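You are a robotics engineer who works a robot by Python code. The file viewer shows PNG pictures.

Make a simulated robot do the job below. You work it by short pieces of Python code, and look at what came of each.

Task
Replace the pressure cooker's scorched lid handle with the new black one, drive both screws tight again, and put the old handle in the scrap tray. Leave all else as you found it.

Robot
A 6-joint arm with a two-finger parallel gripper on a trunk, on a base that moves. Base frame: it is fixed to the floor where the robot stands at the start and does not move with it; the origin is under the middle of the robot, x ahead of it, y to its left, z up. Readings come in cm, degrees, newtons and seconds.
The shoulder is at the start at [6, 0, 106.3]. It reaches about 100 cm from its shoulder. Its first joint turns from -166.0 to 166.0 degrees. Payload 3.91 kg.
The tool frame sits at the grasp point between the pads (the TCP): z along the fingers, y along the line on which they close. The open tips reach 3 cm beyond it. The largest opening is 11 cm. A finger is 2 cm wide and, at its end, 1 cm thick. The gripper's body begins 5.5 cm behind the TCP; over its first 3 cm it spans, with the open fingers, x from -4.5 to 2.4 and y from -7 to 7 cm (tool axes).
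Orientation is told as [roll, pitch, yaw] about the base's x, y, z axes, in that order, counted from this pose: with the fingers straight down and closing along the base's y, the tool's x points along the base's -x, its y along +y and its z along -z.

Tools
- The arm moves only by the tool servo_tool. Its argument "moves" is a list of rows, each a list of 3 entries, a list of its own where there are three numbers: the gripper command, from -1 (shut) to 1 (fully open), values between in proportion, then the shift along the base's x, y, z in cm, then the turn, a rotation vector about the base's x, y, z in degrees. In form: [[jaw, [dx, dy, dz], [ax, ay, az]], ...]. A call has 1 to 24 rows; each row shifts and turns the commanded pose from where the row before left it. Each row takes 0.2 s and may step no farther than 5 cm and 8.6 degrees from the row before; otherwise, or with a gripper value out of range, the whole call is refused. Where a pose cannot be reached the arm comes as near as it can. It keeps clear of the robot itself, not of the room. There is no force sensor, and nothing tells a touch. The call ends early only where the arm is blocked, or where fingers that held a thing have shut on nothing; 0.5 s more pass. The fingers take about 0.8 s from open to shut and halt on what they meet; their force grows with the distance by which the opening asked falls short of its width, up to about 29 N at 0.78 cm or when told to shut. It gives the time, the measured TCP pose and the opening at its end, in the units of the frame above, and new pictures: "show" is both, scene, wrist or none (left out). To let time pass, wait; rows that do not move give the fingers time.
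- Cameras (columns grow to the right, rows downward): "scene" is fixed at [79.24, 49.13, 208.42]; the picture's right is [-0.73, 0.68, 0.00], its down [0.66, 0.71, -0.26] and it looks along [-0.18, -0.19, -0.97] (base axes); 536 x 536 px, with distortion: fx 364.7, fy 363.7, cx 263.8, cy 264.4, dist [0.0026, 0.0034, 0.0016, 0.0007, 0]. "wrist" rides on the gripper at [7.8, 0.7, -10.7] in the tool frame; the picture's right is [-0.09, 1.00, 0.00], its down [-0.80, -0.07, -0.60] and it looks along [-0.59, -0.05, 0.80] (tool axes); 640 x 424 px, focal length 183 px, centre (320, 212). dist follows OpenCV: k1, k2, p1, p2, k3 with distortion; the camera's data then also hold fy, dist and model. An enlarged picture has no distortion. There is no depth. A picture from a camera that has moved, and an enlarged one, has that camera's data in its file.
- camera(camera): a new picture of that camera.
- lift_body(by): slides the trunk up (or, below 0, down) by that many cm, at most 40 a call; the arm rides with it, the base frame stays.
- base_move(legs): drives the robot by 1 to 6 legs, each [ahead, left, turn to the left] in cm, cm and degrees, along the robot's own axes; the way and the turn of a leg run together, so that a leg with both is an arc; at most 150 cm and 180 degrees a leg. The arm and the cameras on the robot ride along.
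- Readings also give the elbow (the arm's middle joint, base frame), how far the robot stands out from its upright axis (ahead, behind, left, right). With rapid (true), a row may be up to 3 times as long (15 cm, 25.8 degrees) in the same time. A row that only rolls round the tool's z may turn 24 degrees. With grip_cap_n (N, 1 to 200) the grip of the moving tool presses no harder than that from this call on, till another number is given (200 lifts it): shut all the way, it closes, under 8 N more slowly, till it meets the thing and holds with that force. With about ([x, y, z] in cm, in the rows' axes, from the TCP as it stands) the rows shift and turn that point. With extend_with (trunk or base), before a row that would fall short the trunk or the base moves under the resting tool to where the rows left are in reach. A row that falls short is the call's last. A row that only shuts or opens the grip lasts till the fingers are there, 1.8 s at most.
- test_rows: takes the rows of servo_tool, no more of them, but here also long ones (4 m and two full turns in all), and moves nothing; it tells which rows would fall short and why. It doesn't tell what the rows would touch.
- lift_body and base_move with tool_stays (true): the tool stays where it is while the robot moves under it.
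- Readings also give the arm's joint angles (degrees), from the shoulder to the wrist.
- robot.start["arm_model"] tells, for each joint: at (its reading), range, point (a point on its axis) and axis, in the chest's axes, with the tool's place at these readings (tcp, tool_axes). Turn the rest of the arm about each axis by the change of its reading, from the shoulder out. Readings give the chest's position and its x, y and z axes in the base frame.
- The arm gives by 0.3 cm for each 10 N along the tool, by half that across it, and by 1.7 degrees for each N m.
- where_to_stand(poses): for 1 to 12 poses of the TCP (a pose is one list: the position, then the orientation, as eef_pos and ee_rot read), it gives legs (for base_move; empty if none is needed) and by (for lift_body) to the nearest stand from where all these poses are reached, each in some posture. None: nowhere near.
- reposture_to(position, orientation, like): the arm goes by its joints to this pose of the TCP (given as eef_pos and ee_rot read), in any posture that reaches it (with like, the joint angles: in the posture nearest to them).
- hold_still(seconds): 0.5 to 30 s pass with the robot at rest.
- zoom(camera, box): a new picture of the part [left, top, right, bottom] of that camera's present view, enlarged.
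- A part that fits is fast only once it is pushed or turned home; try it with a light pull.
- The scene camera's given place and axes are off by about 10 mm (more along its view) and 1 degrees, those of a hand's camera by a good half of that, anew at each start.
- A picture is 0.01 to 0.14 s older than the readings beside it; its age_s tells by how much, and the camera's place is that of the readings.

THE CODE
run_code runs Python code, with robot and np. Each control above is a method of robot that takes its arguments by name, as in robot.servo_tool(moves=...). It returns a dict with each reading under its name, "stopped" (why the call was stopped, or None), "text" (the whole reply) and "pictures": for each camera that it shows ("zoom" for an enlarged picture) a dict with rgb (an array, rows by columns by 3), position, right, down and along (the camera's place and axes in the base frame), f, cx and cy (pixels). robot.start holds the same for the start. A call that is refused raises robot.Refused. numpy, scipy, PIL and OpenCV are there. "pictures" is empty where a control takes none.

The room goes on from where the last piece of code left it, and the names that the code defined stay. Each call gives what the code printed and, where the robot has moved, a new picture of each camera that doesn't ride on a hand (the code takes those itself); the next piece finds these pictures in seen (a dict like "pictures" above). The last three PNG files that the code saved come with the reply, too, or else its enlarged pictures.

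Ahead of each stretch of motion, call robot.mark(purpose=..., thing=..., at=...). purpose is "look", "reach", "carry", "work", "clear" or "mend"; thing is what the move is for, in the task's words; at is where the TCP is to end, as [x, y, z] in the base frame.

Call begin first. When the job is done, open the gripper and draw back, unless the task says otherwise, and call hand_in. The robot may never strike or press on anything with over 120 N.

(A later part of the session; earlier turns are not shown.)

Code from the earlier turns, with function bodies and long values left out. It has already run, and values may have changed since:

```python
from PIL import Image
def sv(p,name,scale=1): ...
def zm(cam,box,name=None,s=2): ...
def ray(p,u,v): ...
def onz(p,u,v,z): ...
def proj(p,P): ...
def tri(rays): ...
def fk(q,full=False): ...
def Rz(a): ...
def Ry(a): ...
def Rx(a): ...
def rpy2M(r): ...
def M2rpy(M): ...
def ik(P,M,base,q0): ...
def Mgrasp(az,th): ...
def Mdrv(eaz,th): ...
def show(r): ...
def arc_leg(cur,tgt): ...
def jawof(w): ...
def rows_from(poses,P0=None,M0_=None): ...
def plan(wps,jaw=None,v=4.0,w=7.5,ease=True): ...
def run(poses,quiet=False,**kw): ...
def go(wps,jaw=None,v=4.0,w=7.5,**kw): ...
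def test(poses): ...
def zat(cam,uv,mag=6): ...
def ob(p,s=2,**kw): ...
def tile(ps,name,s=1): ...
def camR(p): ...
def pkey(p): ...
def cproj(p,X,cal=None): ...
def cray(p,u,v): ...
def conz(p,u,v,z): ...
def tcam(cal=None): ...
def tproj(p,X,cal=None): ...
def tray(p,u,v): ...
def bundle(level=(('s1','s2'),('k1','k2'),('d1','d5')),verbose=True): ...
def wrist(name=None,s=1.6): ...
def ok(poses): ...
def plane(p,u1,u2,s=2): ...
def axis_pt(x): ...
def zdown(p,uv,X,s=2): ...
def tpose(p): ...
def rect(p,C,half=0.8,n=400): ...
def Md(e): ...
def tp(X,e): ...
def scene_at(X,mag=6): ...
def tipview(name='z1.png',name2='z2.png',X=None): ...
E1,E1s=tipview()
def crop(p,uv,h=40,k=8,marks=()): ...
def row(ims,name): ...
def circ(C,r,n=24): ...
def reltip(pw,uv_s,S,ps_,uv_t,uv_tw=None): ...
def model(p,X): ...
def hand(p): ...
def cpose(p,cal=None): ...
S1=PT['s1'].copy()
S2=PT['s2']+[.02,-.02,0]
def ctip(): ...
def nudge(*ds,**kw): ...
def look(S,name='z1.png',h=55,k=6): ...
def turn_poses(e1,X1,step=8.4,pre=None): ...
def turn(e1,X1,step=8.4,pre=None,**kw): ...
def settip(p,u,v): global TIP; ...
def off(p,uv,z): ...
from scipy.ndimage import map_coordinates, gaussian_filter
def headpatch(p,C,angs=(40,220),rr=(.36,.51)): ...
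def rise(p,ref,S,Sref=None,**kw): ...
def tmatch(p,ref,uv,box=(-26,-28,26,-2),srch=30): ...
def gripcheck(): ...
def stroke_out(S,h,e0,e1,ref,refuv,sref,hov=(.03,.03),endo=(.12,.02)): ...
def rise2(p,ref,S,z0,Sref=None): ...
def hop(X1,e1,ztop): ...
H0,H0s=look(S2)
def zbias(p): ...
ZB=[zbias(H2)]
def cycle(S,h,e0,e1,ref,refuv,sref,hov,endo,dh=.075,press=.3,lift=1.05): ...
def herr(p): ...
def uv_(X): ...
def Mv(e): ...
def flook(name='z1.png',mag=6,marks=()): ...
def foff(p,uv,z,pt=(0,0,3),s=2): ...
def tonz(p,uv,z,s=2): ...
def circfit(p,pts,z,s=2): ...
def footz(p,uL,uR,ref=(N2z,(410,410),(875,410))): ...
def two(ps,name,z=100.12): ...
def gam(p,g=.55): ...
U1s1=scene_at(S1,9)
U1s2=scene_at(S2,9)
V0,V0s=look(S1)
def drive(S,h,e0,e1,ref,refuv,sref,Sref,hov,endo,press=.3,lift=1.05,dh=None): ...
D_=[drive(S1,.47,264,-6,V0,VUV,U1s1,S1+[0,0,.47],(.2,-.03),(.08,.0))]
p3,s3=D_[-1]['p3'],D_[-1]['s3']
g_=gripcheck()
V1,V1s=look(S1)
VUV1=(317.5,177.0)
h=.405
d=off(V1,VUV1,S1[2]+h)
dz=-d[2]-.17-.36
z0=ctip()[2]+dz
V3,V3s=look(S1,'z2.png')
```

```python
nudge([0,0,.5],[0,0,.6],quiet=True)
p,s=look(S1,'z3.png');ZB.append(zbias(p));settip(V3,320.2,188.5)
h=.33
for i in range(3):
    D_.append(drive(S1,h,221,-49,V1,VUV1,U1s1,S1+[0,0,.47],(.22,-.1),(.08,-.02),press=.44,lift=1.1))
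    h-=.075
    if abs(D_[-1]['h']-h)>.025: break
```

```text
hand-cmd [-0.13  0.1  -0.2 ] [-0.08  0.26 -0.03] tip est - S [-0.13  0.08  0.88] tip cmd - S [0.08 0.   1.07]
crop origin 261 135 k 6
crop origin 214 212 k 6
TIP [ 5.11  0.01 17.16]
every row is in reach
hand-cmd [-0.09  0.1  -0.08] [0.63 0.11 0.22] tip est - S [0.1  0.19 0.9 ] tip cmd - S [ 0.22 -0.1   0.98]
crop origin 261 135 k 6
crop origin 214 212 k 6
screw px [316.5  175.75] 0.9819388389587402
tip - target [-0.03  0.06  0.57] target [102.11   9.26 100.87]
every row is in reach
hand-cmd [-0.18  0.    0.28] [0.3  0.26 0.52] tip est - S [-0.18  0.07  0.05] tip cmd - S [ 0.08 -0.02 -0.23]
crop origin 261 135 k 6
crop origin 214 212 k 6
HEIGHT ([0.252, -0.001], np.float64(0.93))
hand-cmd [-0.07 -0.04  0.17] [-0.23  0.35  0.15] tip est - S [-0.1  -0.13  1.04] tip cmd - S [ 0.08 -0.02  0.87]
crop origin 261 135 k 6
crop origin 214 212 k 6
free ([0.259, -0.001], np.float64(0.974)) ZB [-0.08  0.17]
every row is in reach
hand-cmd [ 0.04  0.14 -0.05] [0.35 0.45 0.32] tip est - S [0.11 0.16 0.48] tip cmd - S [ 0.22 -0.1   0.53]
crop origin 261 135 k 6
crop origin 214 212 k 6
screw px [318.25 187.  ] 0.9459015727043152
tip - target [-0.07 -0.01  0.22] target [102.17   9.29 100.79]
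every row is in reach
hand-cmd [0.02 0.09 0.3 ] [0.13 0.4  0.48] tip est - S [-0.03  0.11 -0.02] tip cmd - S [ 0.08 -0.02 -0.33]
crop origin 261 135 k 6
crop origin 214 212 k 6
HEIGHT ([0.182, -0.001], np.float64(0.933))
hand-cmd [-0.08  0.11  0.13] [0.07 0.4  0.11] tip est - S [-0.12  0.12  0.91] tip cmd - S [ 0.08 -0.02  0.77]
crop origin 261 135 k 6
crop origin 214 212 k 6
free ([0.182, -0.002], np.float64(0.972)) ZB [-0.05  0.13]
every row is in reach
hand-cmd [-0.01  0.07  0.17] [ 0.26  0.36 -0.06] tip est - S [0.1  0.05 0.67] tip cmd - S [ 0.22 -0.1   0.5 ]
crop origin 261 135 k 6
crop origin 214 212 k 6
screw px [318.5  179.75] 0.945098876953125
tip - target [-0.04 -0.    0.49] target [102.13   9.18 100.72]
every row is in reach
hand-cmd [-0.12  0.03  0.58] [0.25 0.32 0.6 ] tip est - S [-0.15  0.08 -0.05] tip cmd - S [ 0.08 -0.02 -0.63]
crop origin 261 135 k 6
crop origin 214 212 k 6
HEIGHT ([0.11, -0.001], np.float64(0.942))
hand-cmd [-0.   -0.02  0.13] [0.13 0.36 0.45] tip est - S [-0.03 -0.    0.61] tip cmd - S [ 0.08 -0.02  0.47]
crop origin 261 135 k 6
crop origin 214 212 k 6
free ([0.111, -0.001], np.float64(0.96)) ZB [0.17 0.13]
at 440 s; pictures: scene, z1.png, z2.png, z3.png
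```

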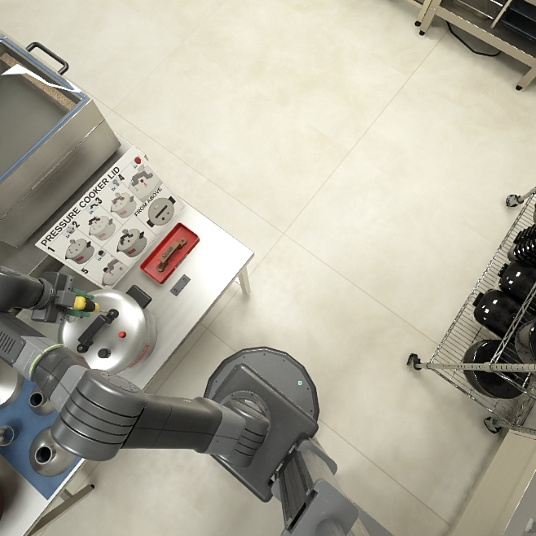

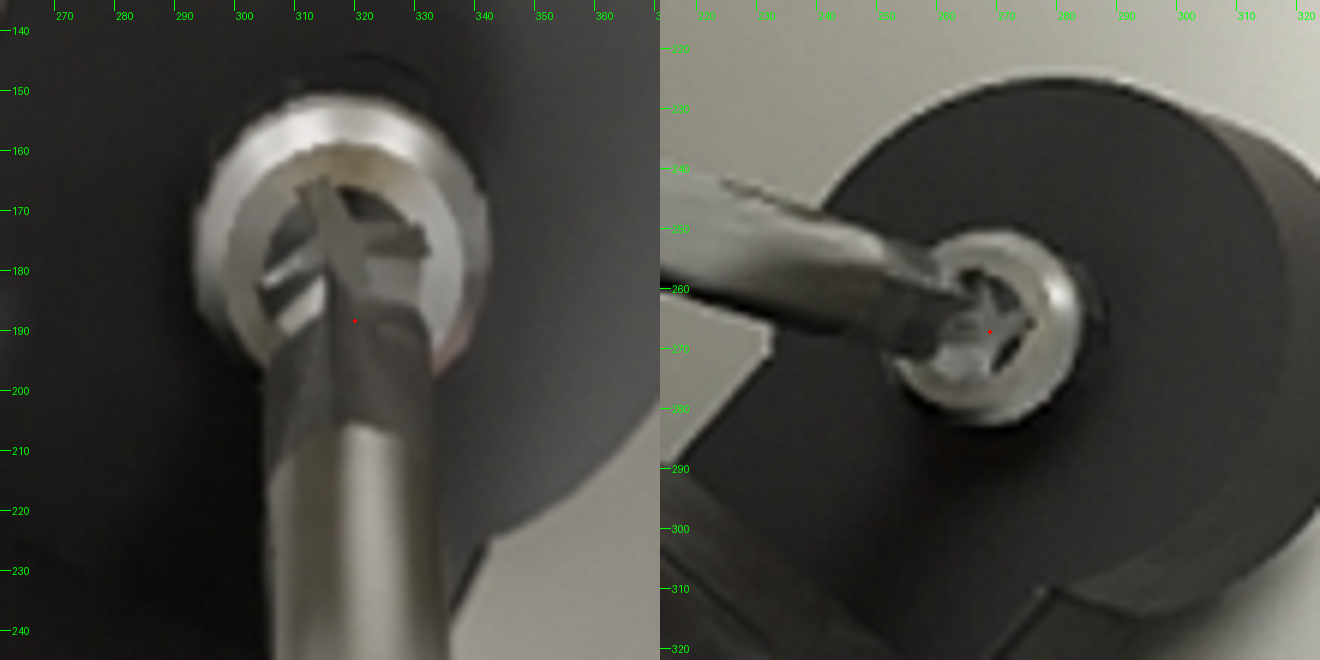

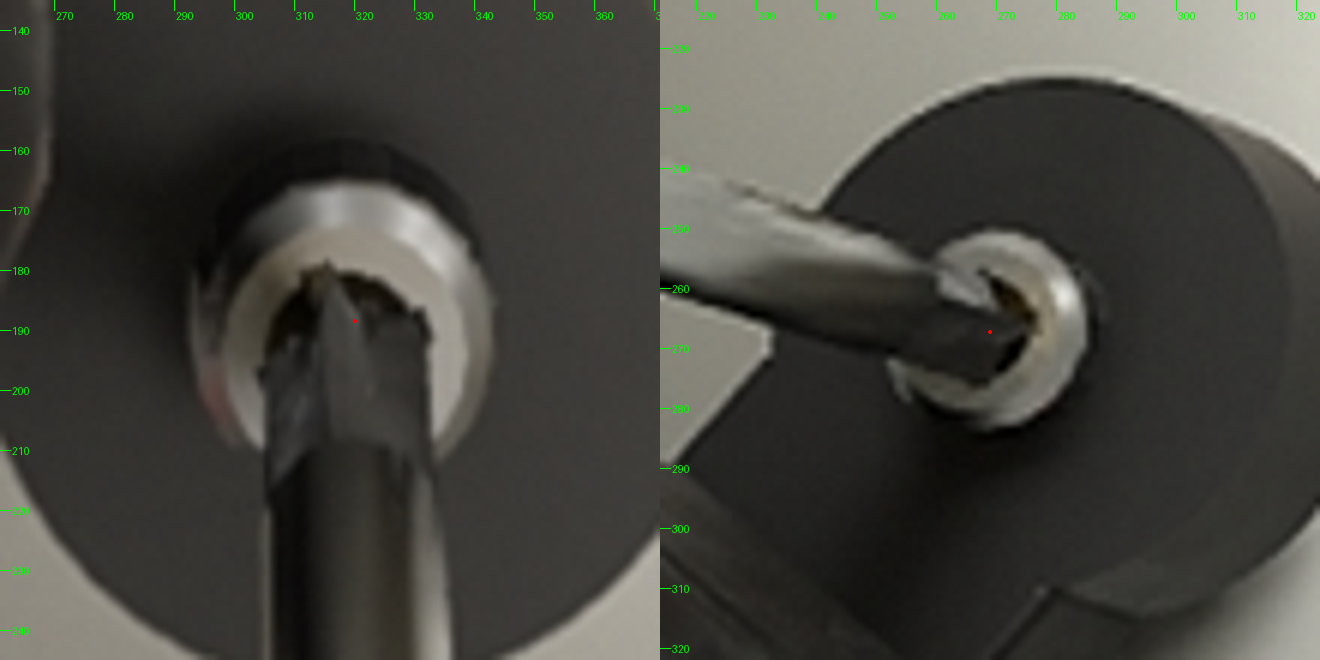

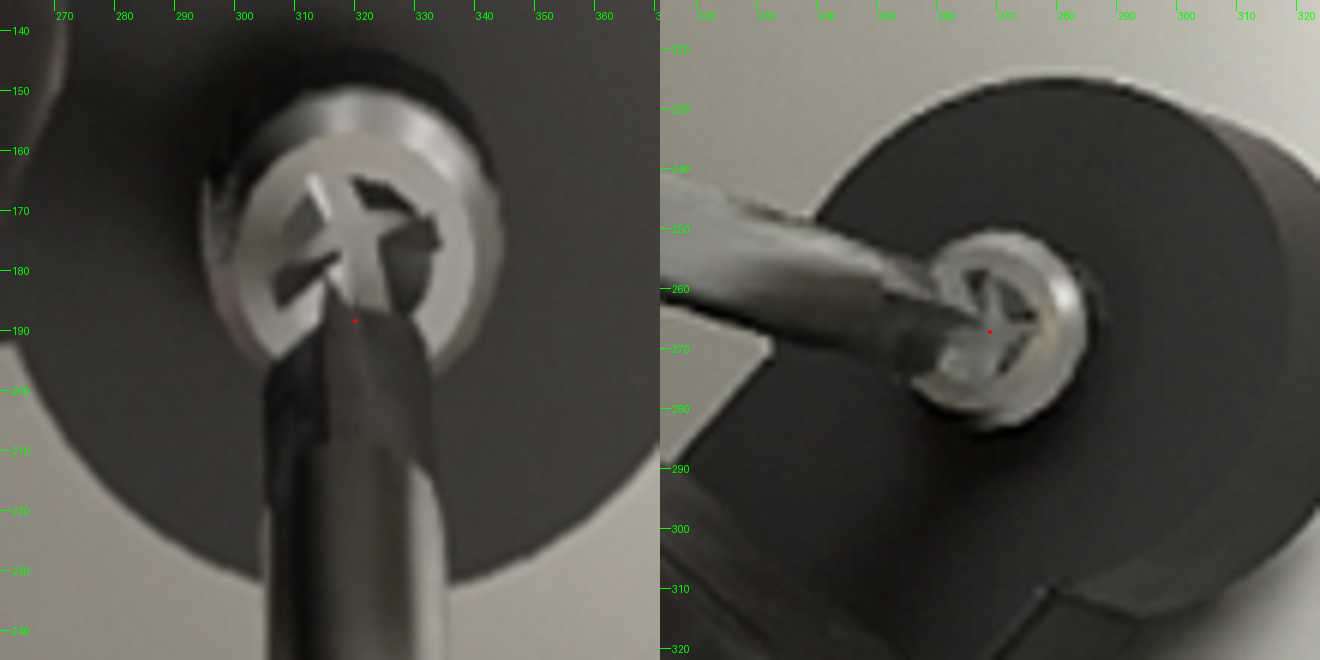

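```python
settip(V3,318.6,188.0);SLK=D_[-1]
robot.mark(purpose='carry',thing='screwdriver to the second screw',at=[float(x) for x in tp(S2+[0,0,.4],257)[0]])
hop(S2+[.25,-.12,1.0],257,105.4)
X0,X0s=look(S2)
```

```text
TIP [ 5.13 -0.02 17.16]
every row is in reach
t 444.3 pos [108.27, 10.62, 123.34] dp [-0.02  0.1   0.04] dr [ 0.02 -0.09  0.23] w 3.29 q [-16.4, 17.0, 0.0, 84.7, -4.0, 60.8, 13.1] chest 112.12
t 448.6 pos [114.48, 11.09, 119.52] dp [-0.05  0.32  0.09] dr [ 0.14  0.16 -0.04] w 3.29 q [-16.9, 35.2, 0.0, 62.4, 11.3, 96.4, -140.7] chest 112.12
hand-cmd [-0.06  0.3   0.08] [0.11 0.21 0.01] tip est - S [0.12 0.21 1.08] tip cmd - S [ 0.25 -0.12  1.  ]
crop origin 261 135 k 6
crop origin 211 215 k 6
at 449 s; pictures: scene, z1.png
```

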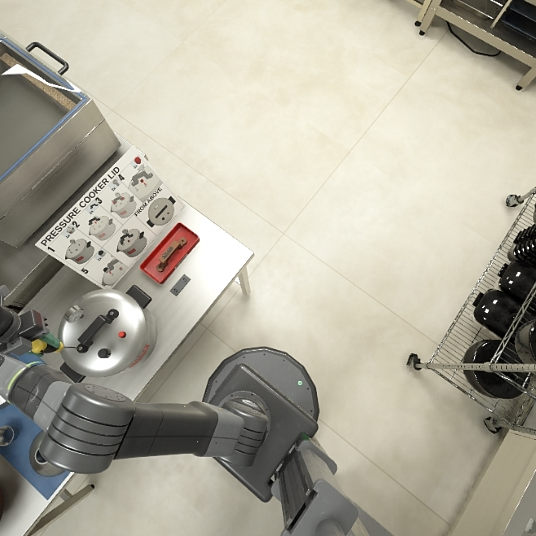

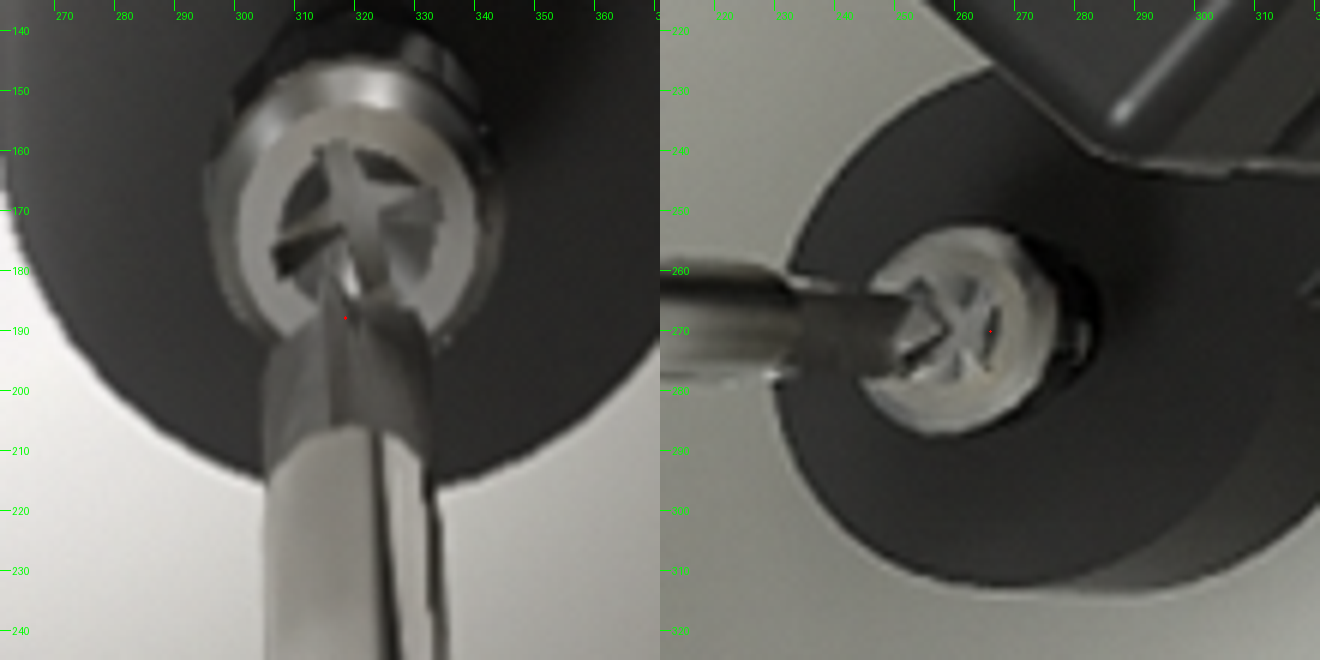

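```python
settip(X0,318.5,186.5);XUV=(320.3,174.0)
robot.mark(purpose='work',thing='second screw: drive in',at=[float(x) for x in tp(S2,-13)[0]])
E_=[drive(S2,.47,257,-13,X0,XUV,U1s2,S2+[0,0,.47],(.2,-.12),(.08,.04),press=.44,lift=1.1)]
```

```text
TIP [ 5.15 -0.02 17.16]
hand-cmd [-0.06  0.3   0.08] [0.11 0.21 0.01] tip est - S [0.11 0.19 1.07] tip cmd - S [ 0.24 -0.14  0.99]
crop origin 261 135 k 6
crop origin 211 215 k 6
screw px [320.3 174. ] 0.9993661642074585
tip - target [ 0.05 -0.02  0.6 ] target [114.45  11.48 101.  ]
every row is in reach
hand-cmd [-0.06  0.03  0.47] [-0.58  0.18  0.27] tip est - S [-0.04 -0.11  0.23] tip cmd - S [ 0.08  0.04 -0.25]
crop origin 261 135 k 6
crop origin 211 215 k 6
HEIGHT ([0.418, 0.0], np.float64(0.908))
hand-cmd [-0.07  0.    0.37] [-0.3   0.21  0.27] tip est - S [-0.05 -0.05  1.23] tip cmd - S [0.08 0.04 0.85]
crop origin 261 135 k 6
crop origin 211 215 k 6
free ([0.405, -0.0], np.float64(0.973)) ZB [0.08 0.37]
at 458 s; pictures: scene, z1.png, z2.png, z3.png
```

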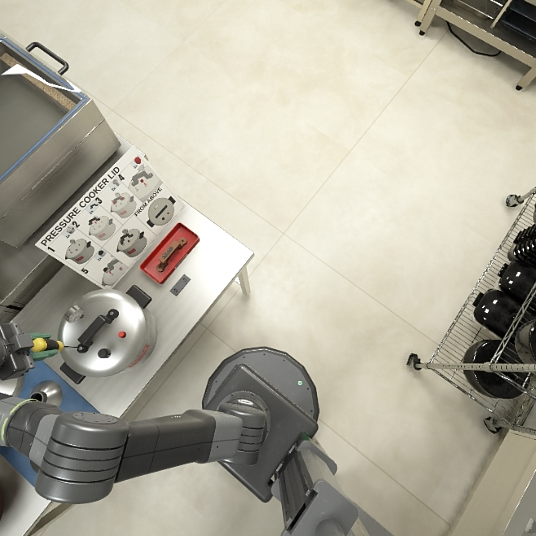

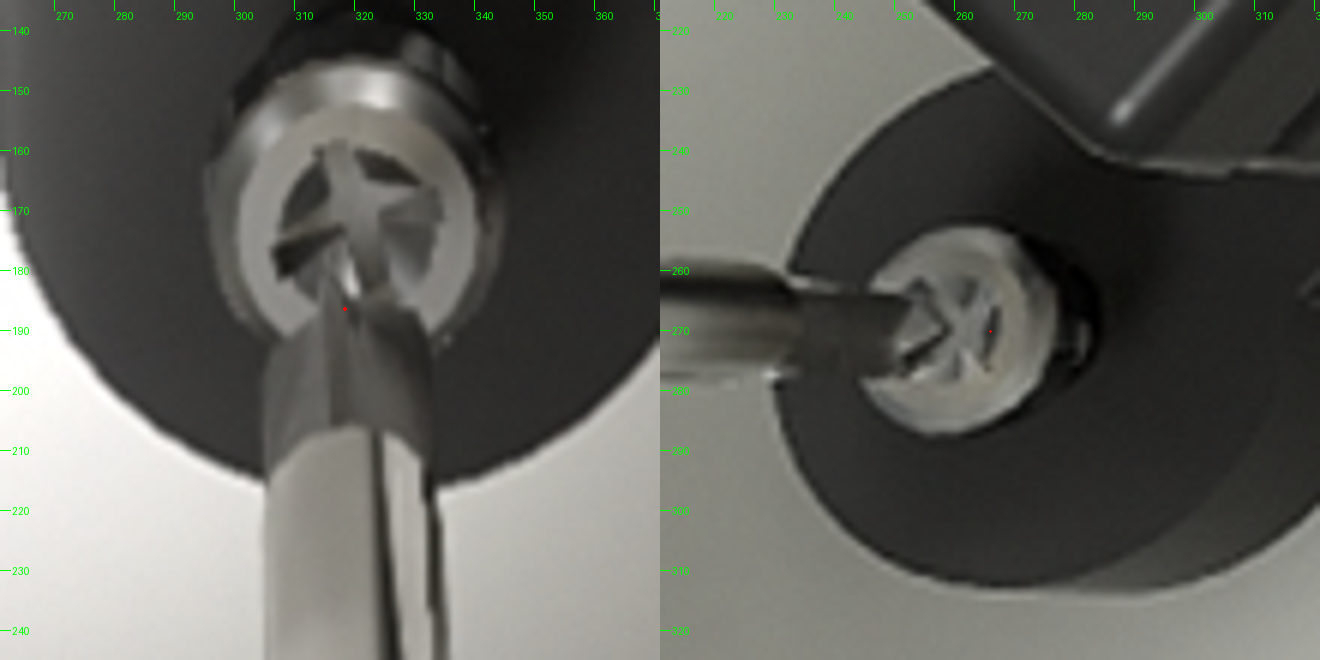

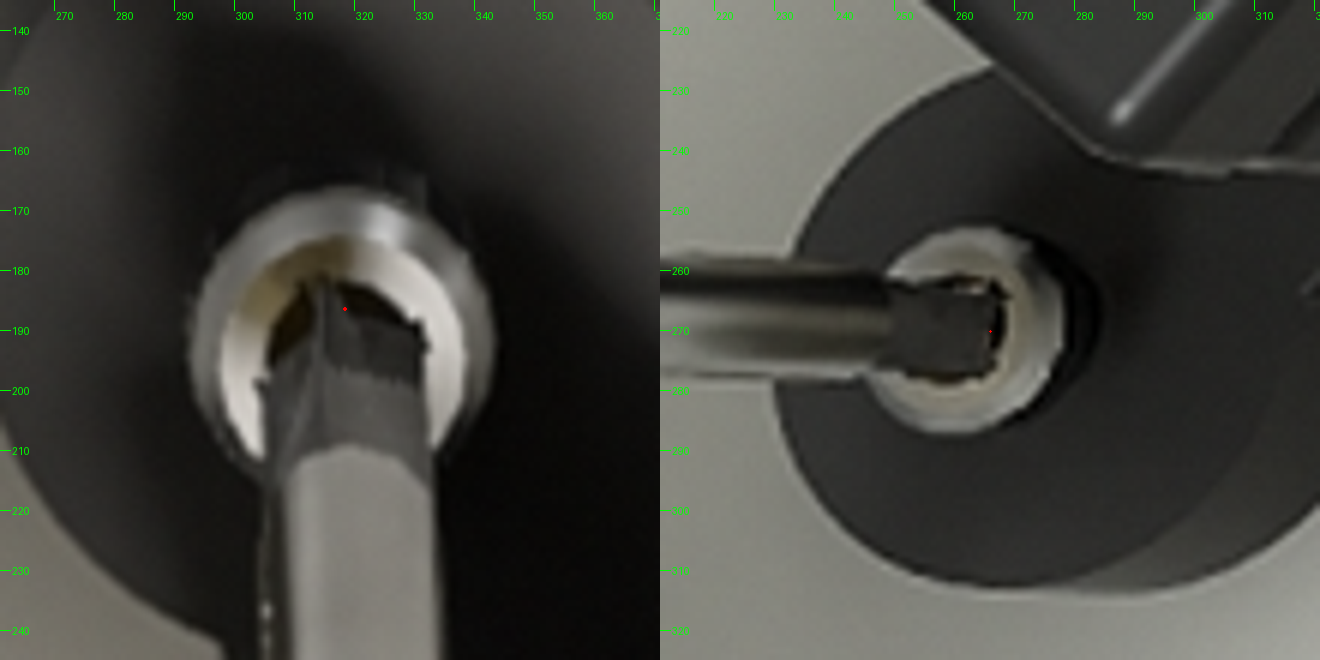

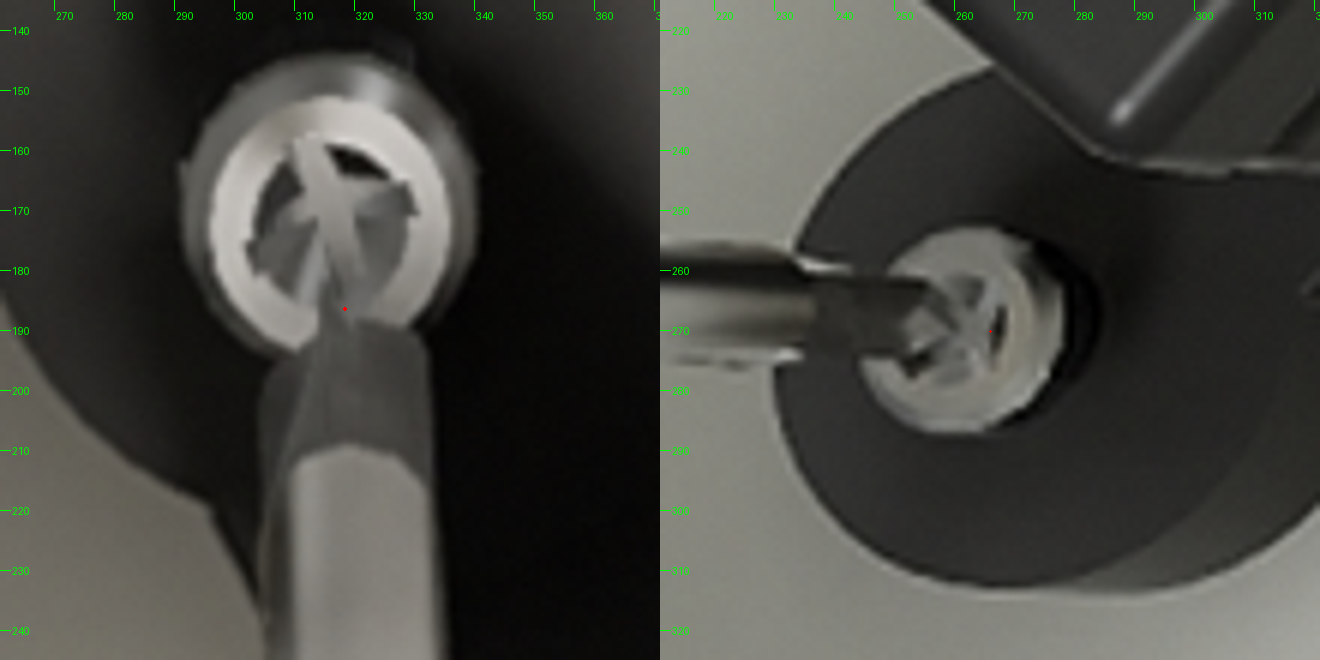

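```python
settip(X0,318.0,188.0)
h=.405
for i in range(4):
    ZB.append(min(ZB[-1],ZB[-2]))
    E_.append(drive(S2,h,257,-13,X0,XUV,U1s2,S2+[0,0,.47],(.2,-.12),(.08,.08),press=.52,lift=1.05))
    h-=.075
    if abs(E_[-1]['h']-h)>.03: break
```

```text
TIP [ 5.13 -0.04 17.16]
every row is in reach
hand-cmd [-0.05  0.14  0.34] [ 0.19  0.37 -0.01] tip est - S [0.04 0.08 1.12] tip cmd - S [ 0.2  -0.12  0.78]
crop origin 261 135 k 6
crop origin 211 215 k 6
screw px [314.05 173.5 ] 0.9545511603355408
tip - target [-0.07  0.01  0.71] target [114.5   11.34 100.94]
every row is in reach
hand-cmd [-0.1   0.06  0.78] [-0.49 -0.01  0.58] tip est - S [-0.02 -0.01  0.13] tip cmd - S [ 0.08  0.08 -0.65]
crop origin 261 135 k 6
crop origin 211 215 k 6
HEIGHT ([0.342, 0.0], np.float64(0.925))
hand-cmd [-0.02  0.17  0.34] [-0.09  0.06  0.02] tip est - S [0.04 0.22 0.74] tip cmd - S [0.08 0.08 0.4 ]
crop origin 261 135 k 6
crop origin 211 215 k 6
free ([0.339, -0.012], np.float64(0.913)) ZB [0.34 0.34]
every row is in reach
hand-cmd [-0.03  0.2   0.39] [0.2  0.65 0.15] tip est - S [-0.03  0.14  0.83] tip cmd - S [ 0.2  -0.12  0.44]
crop origin 261 135 k 6
crop origin 211 215 k 6
screw px [312.05 181.5 ] 0.9830798506736755
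tip - target [-0.14 -0.04  0.5 ] target [114.49  11.45 100.86]
every row is in reach
hand-cmd [-0.13  0.1   0.79] [-0.79 -0.12  0.42] tip est - S [-0.01 -0.07  0.01] tip cmd - S [ 0.08  0.08 -0.77]
crop origin 261 135 k 6
crop origin 211 215 k 6
HEIGHT ([0.284, 0.005], np.float64(0.927))
hand-cmd [-0.06  0.13  0.48] [-0.3   0.01  0.43] tip est - S [0.01 0.11 0.75] tip cmd - S [0.08 0.08 0.28]
crop origin 261 135 k 6
crop origin 211 215 k 6
free ([0.278, 0.002], np.float64(0.944)) ZB [0.39 0.48]
every row is in reach
hand-cmd [-0.    0.21  0.46] [0.39 0.31 0.31] tip est - S [0.1  0.21 0.78] tip cmd - S [ 0.2  -0.12  0.32]
crop origin 261 135 k 6
crop origin 211 215 k 6
screw px [314.55 172.25] 0.9697917103767395
tip - target [-0.03  0.11  0.52] target [114.52  11.37 100.79]
every row is in reach
hand-cmd [-0.04  0.15  0.97] [-0.73  0.19  0.22] tip est - S [-0.02 -0.    0.05] tip cmd - S [ 0.08  0.08 -0.92]
crop origin 261 135 k 6
crop origin 211 215 k 6
HEIGHT ([0.22, 0.014], np.float64(0.924))
hand-cmd [0.07 0.13 0.53] [-0.42  0.14  0.18] tip est - S [0.11 0.07 0.66] tip cmd - S [0.08 0.08 0.13]
crop origin 261 135 k 6
crop origin 211 215 k 6
free ([0.196, -0.001], np.float64(0.925)) ZB [0.46 0.53]
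at 508 s; pictures: scene, z1.png, z2.png, z3.png
```

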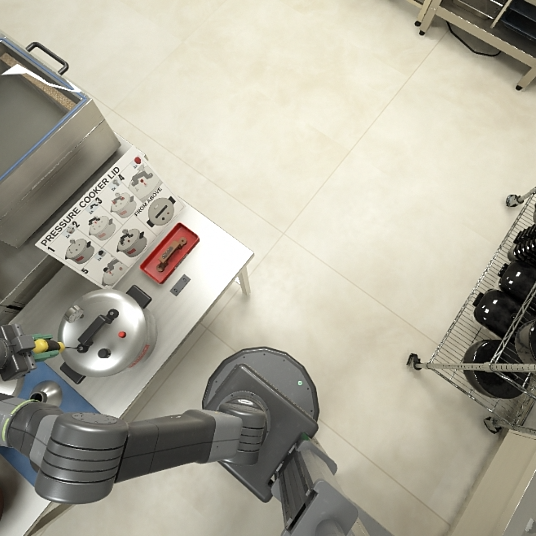

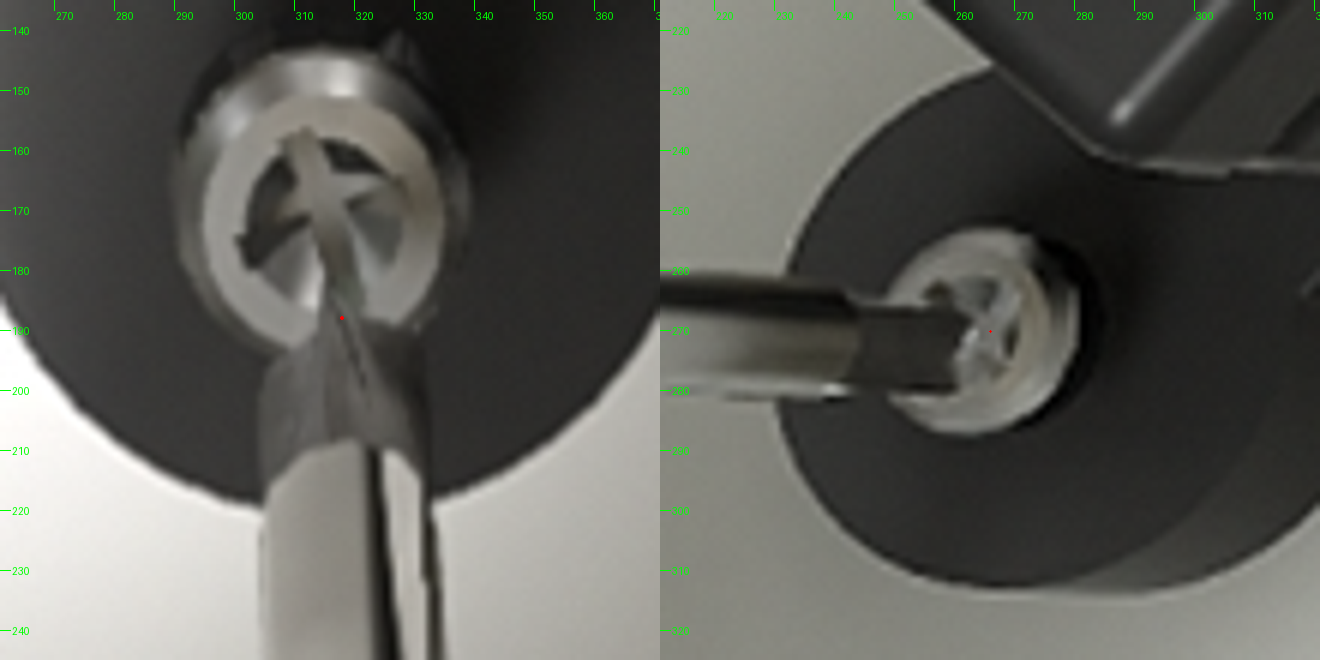

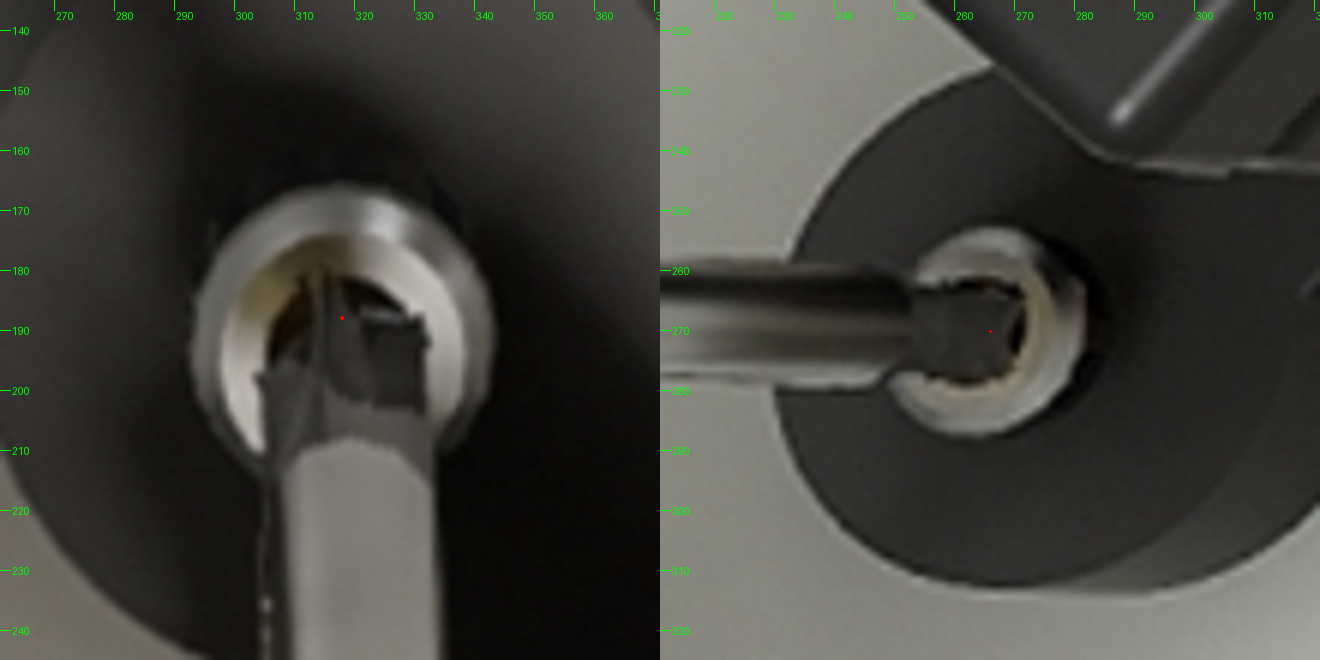

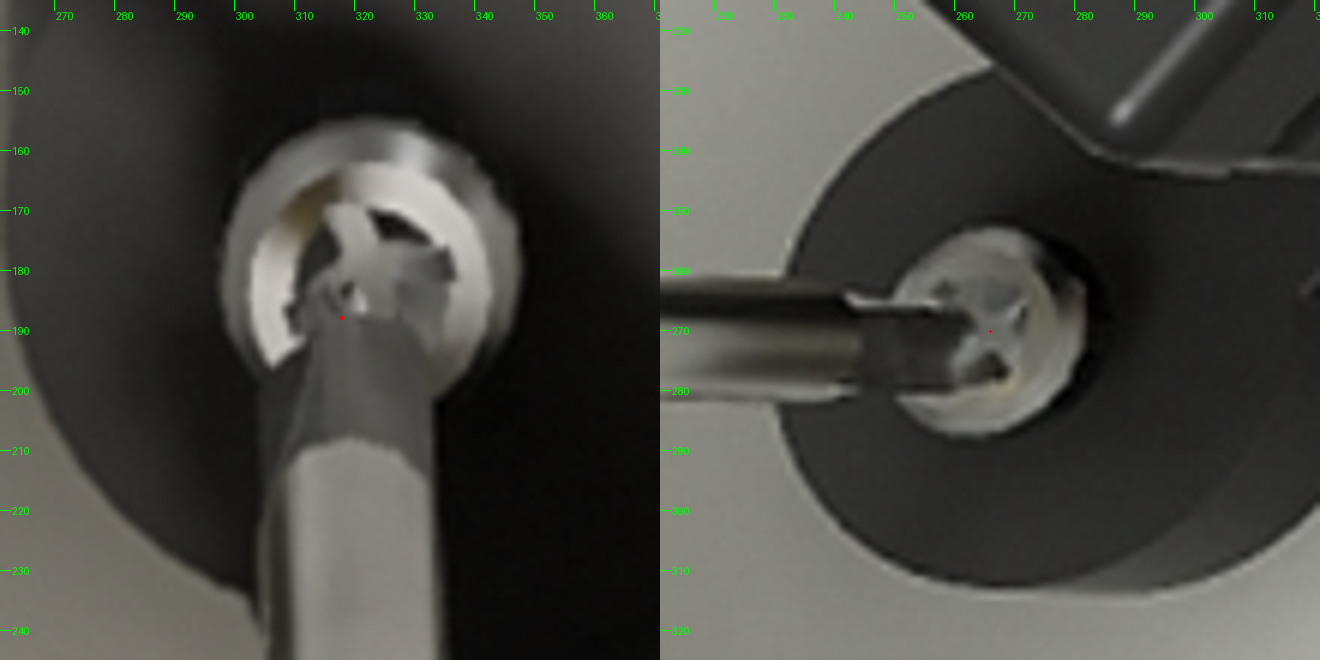

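```python
h=.19
ZB.append(min(ZB[-1],ZB[-2]))
E_.append(drive(S2,h,257,-13,X0,XUV,U1s2,S2+[0,0,.47],(.26,-.14),(.08,.04),press=.5,lift=1.05))
h-=.075
def hfit(p,S,z0):
    # outline of the head's bright chamfer, on the side away from the driver
    out=[]
    o,_=cpose(p);hd=(o-S)[:2];a0=np.degrees(np.arctan2(hd[1],hd[0]))
    rr=np.arange(.3,.62,.012);Pn=headpatch(p,S+[0,0,z0],angs=(a0-40,a0+40),rr=(.3,.62))[2]
    for k in range(Pn.shape[1]):
        g=-np.gradient(gaussian_filter(Pn[:,k],1));g[:6]=0;i=int(np.argmax(g));w_=np.clip(g[max(i-3,0):i+4],0,None);out.append((rr[max(i-3,0):i+4]*w_).sum()/w_.sum())
    tanv=np.linalg.norm(hd)/(o-S)[2]
    return np.median(out),tanv
for nm,p,z0 in (('orig',H0s,0),('now',E_[-1]['s3'],h),('prev',E_[-2]['s3'],h+.075)):
    r_,tv=hfit(p,S2,z0);r0=hfit(H0s,S2,0)[0];print(nm,r_,z0-(r_-r0)/tv/.92)
r_,tv=hfit(SLK['s3'],S1,.11);r0=hfit(E1s,S1,0)[0];print('s1',r_,r0,.11-(r_-r0)/tv/.92)
```

```text
every row is in reach
hand-cmd [-0.16  0.09  0.41] [0.36 0.7  0.44] tip est - S [-0.12  0.06  0.6 ] tip cmd - S [ 0.26 -0.14  0.18]
crop origin 261 135 k 6
crop origin 211 215 k 6
screw px [314.3 179.5] 0.973737895488739
tip - target [-0.07  0.02  0.41] target [114.34  11.31 100.72]
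every row is in reach
hand-cmd [-0.    0.22  0.89] [-0.48  0.16  0.34] tip est - S [ 0.03  0.1  -0.03] tip cmd - S [ 0.08  0.04 -0.92]
crop origin 261 135 k 6
crop origin 211 215 k 6
HEIGHT ([0.098, -0.008], np.float64(0.943))
hand-cmd [-0.05  0.25  0.52] [-0.1  -0.07  0.4 ] tip est - S [0.05 0.26 0.65] tip cmd - S [0.08 0.04 0.13]
crop origin 261 135 k 6
crop origin 211 215 k 6
free ([0.071, 0.019], np.float64(0.776)) ZB [0.41 0.52]
orig 0.5834963827216085 0.0
now 0.5883614826286608 0.10421350555760739
prev 0.5844564200757197 0.18787148511182702
s1 0.5634432993803759 0.567285463886957 0.11957495101158058
at 524 s; pictures: scene, z1.png, z2.png, z3.png
```

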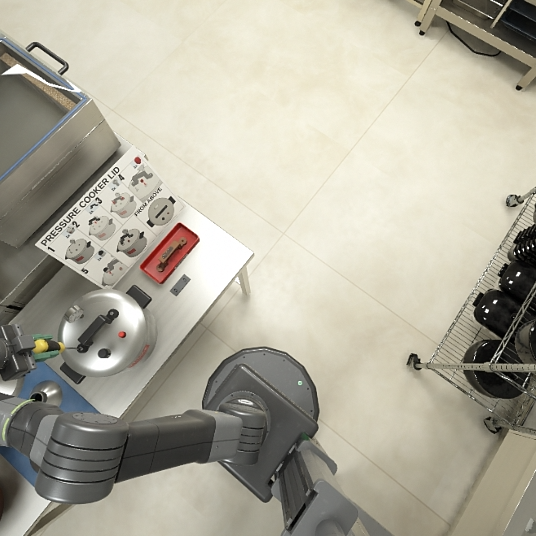

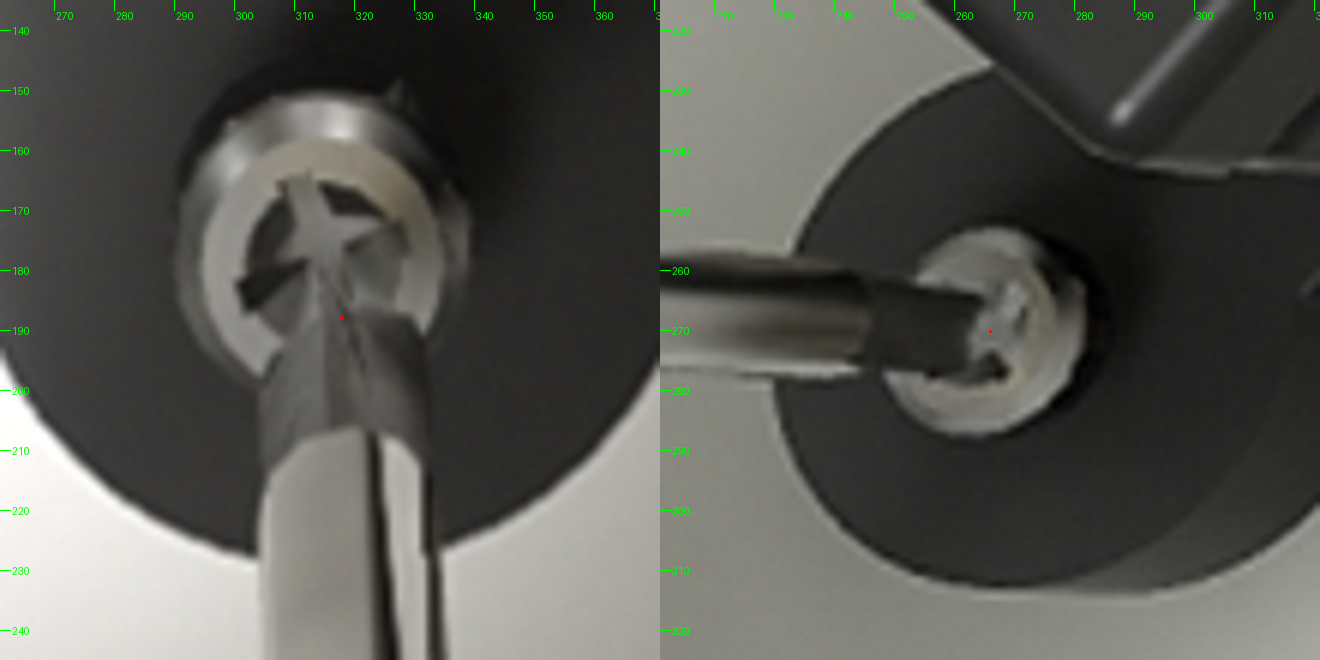

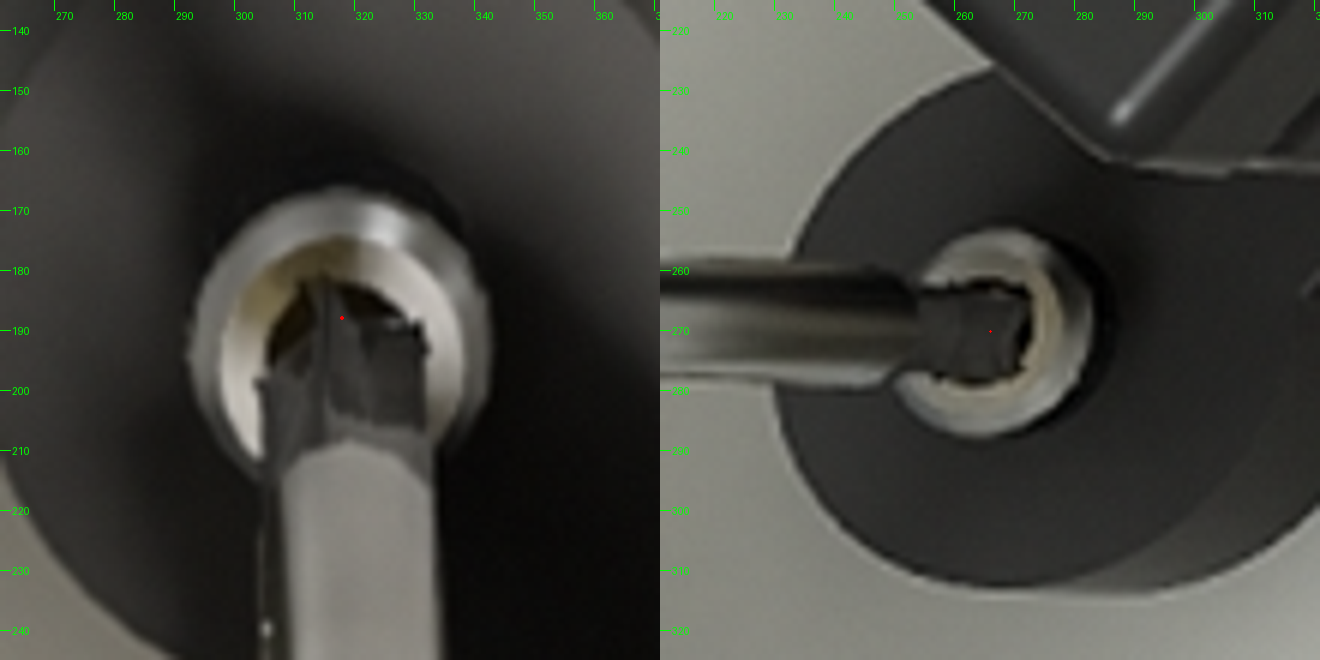

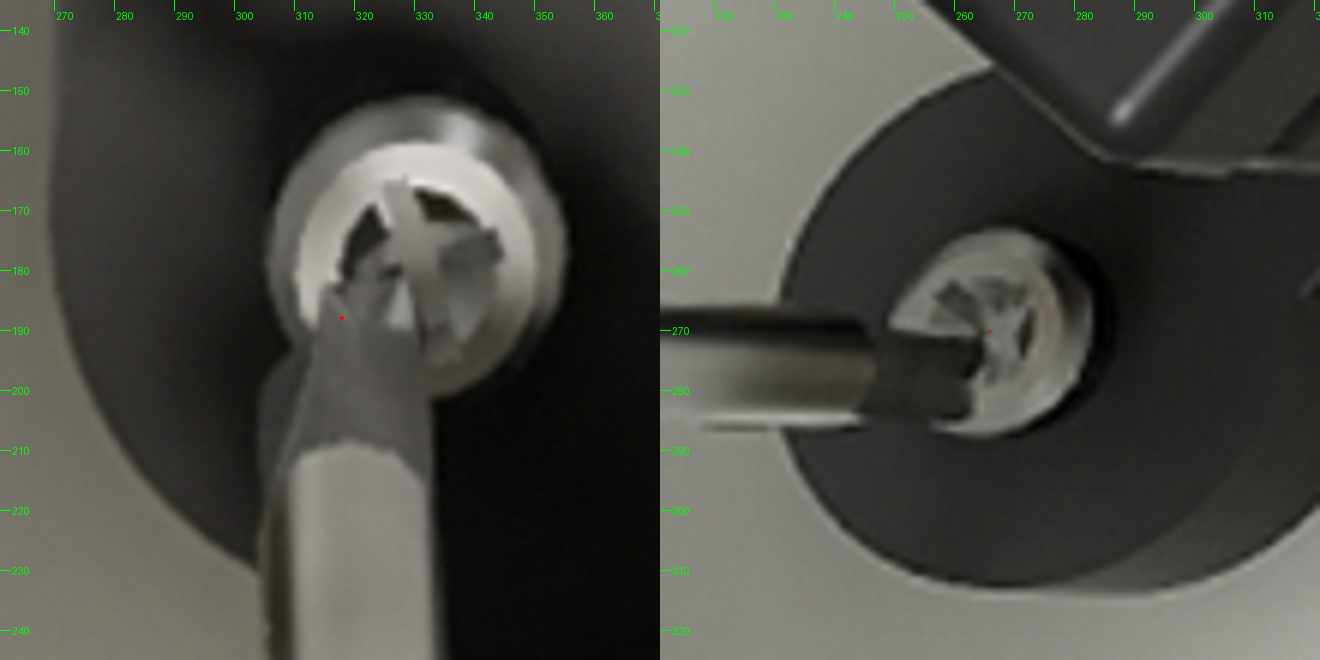

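```python
h=.105
ZB.append(min(ZB[-1],ZB[-2]))
E_.append(drive(S2,h,257,-13,X0,XUV,U1s2,S2+[0,0,.47],(.28,-.16),(.08,-.06),press=.55,lift=0))
def height(p,S,z0):
    r_,tv=hfit(p,S,z0);r0=hfit(H0s if S is S2 else E1s,S,0)[0];return round(z0-(r_-r0)/tv/.92,3)
print(height(E_[-1]['s2'],S2,.03));g6=gripcheck()
```

```text
every row is in reach
hand-cmd [-0.14  0.23  0.34] [ 0.49  0.3  -0.18] tip est - S [0.05 0.23 0.48] tip cmd - S [ 0.28 -0.16  0.14]
crop origin 261 135 k 6
crop origin 211 215 k 6
screw px [316.8 175.5] 0.9673281311988831
tip - target [0.01 0.09 0.38] target [114.43  11.41 100.64]
every row is in reach
hand-cmd [-0.11  0.2   0.88] [-0.11 -0.06  0.43] tip est - S [-0.02  0.1  -0.1 ] tip cmd - S [ 0.08 -0.06 -0.98]
crop origin 261 135 k 6
crop origin 211 215 k 6
HEIGHT ([0.035, -0.002], np.float64(0.942))
0.039
collar, butt shift px [(array([-0.95, -9.95]), 0.88), (array([ -1.2 , -13.45]), 0.91)]
at 540 s; pictures: scene, z1.png, z2.png
```

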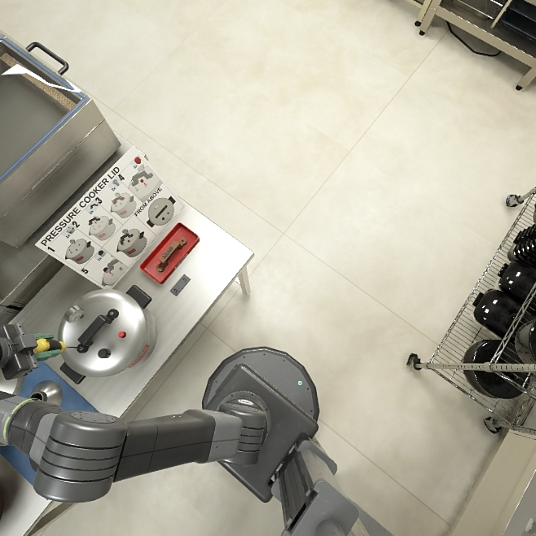

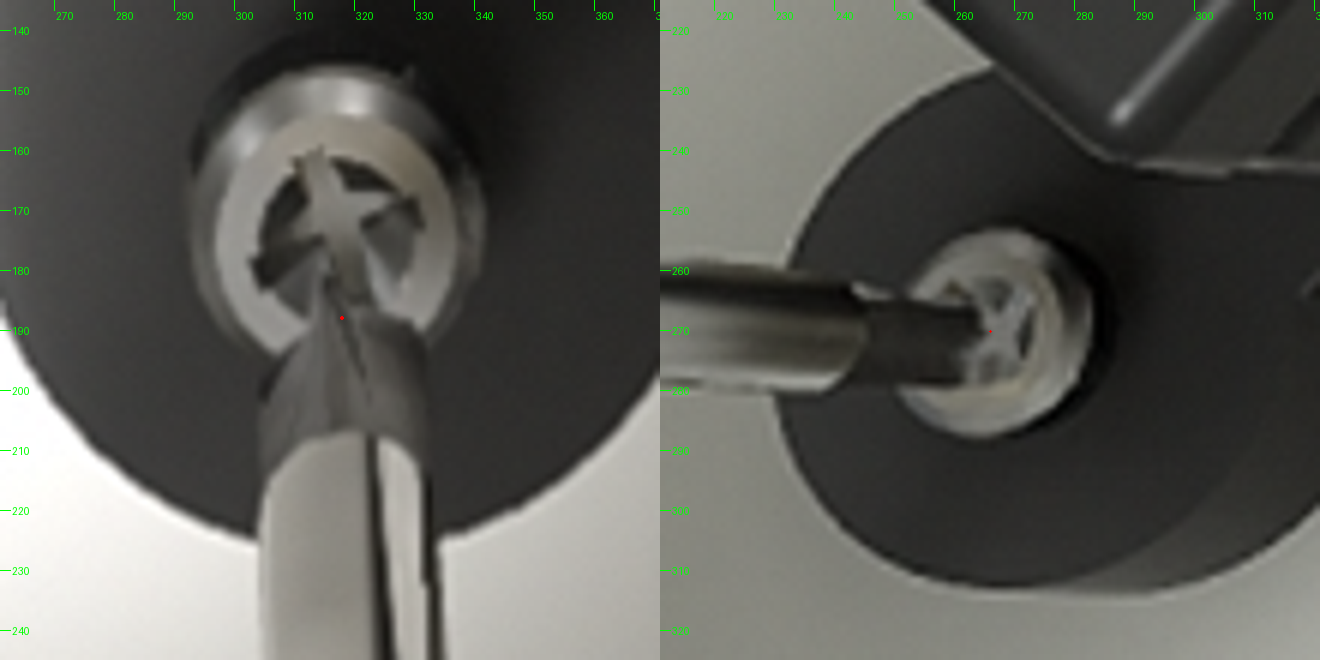

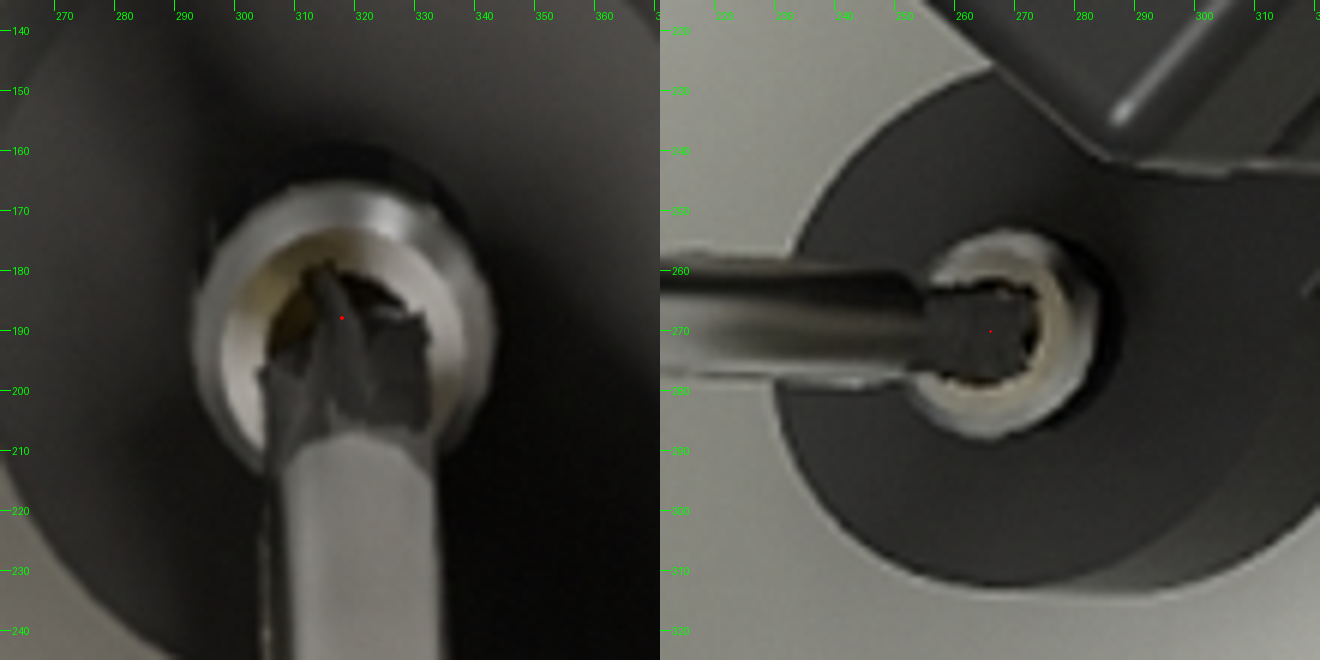

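```python
nudge([0,0,.5],[0,0,.55],quiet=True)
turn(167,np.r_[S2[:2]+[.15,-.15],ctip()[2]])
Y0,Y0s=look(S2)
```

```text
every row is in reach
t 545.8 pos [114.07, 11.37, 119.1] dp [-0.09  0.13  0.6 ] dr [ 0.37 -0.08  0.32] w 3.29 q [-15.3, 23.9, 0.0, 79.1, 15.6, 66.8, -57.4] chest 112.15
hand-cmd [-0.01  0.18  0.65] [ 0.35 -0.03  0.3 ] tip est - S [0.15 0.14 0.71] tip cmd - S [ 0.15 -0.15  0.07]
crop origin 261 135 k 6
crop origin 211 215 k 6
at 546 s; pictures: scene, z1.png
```

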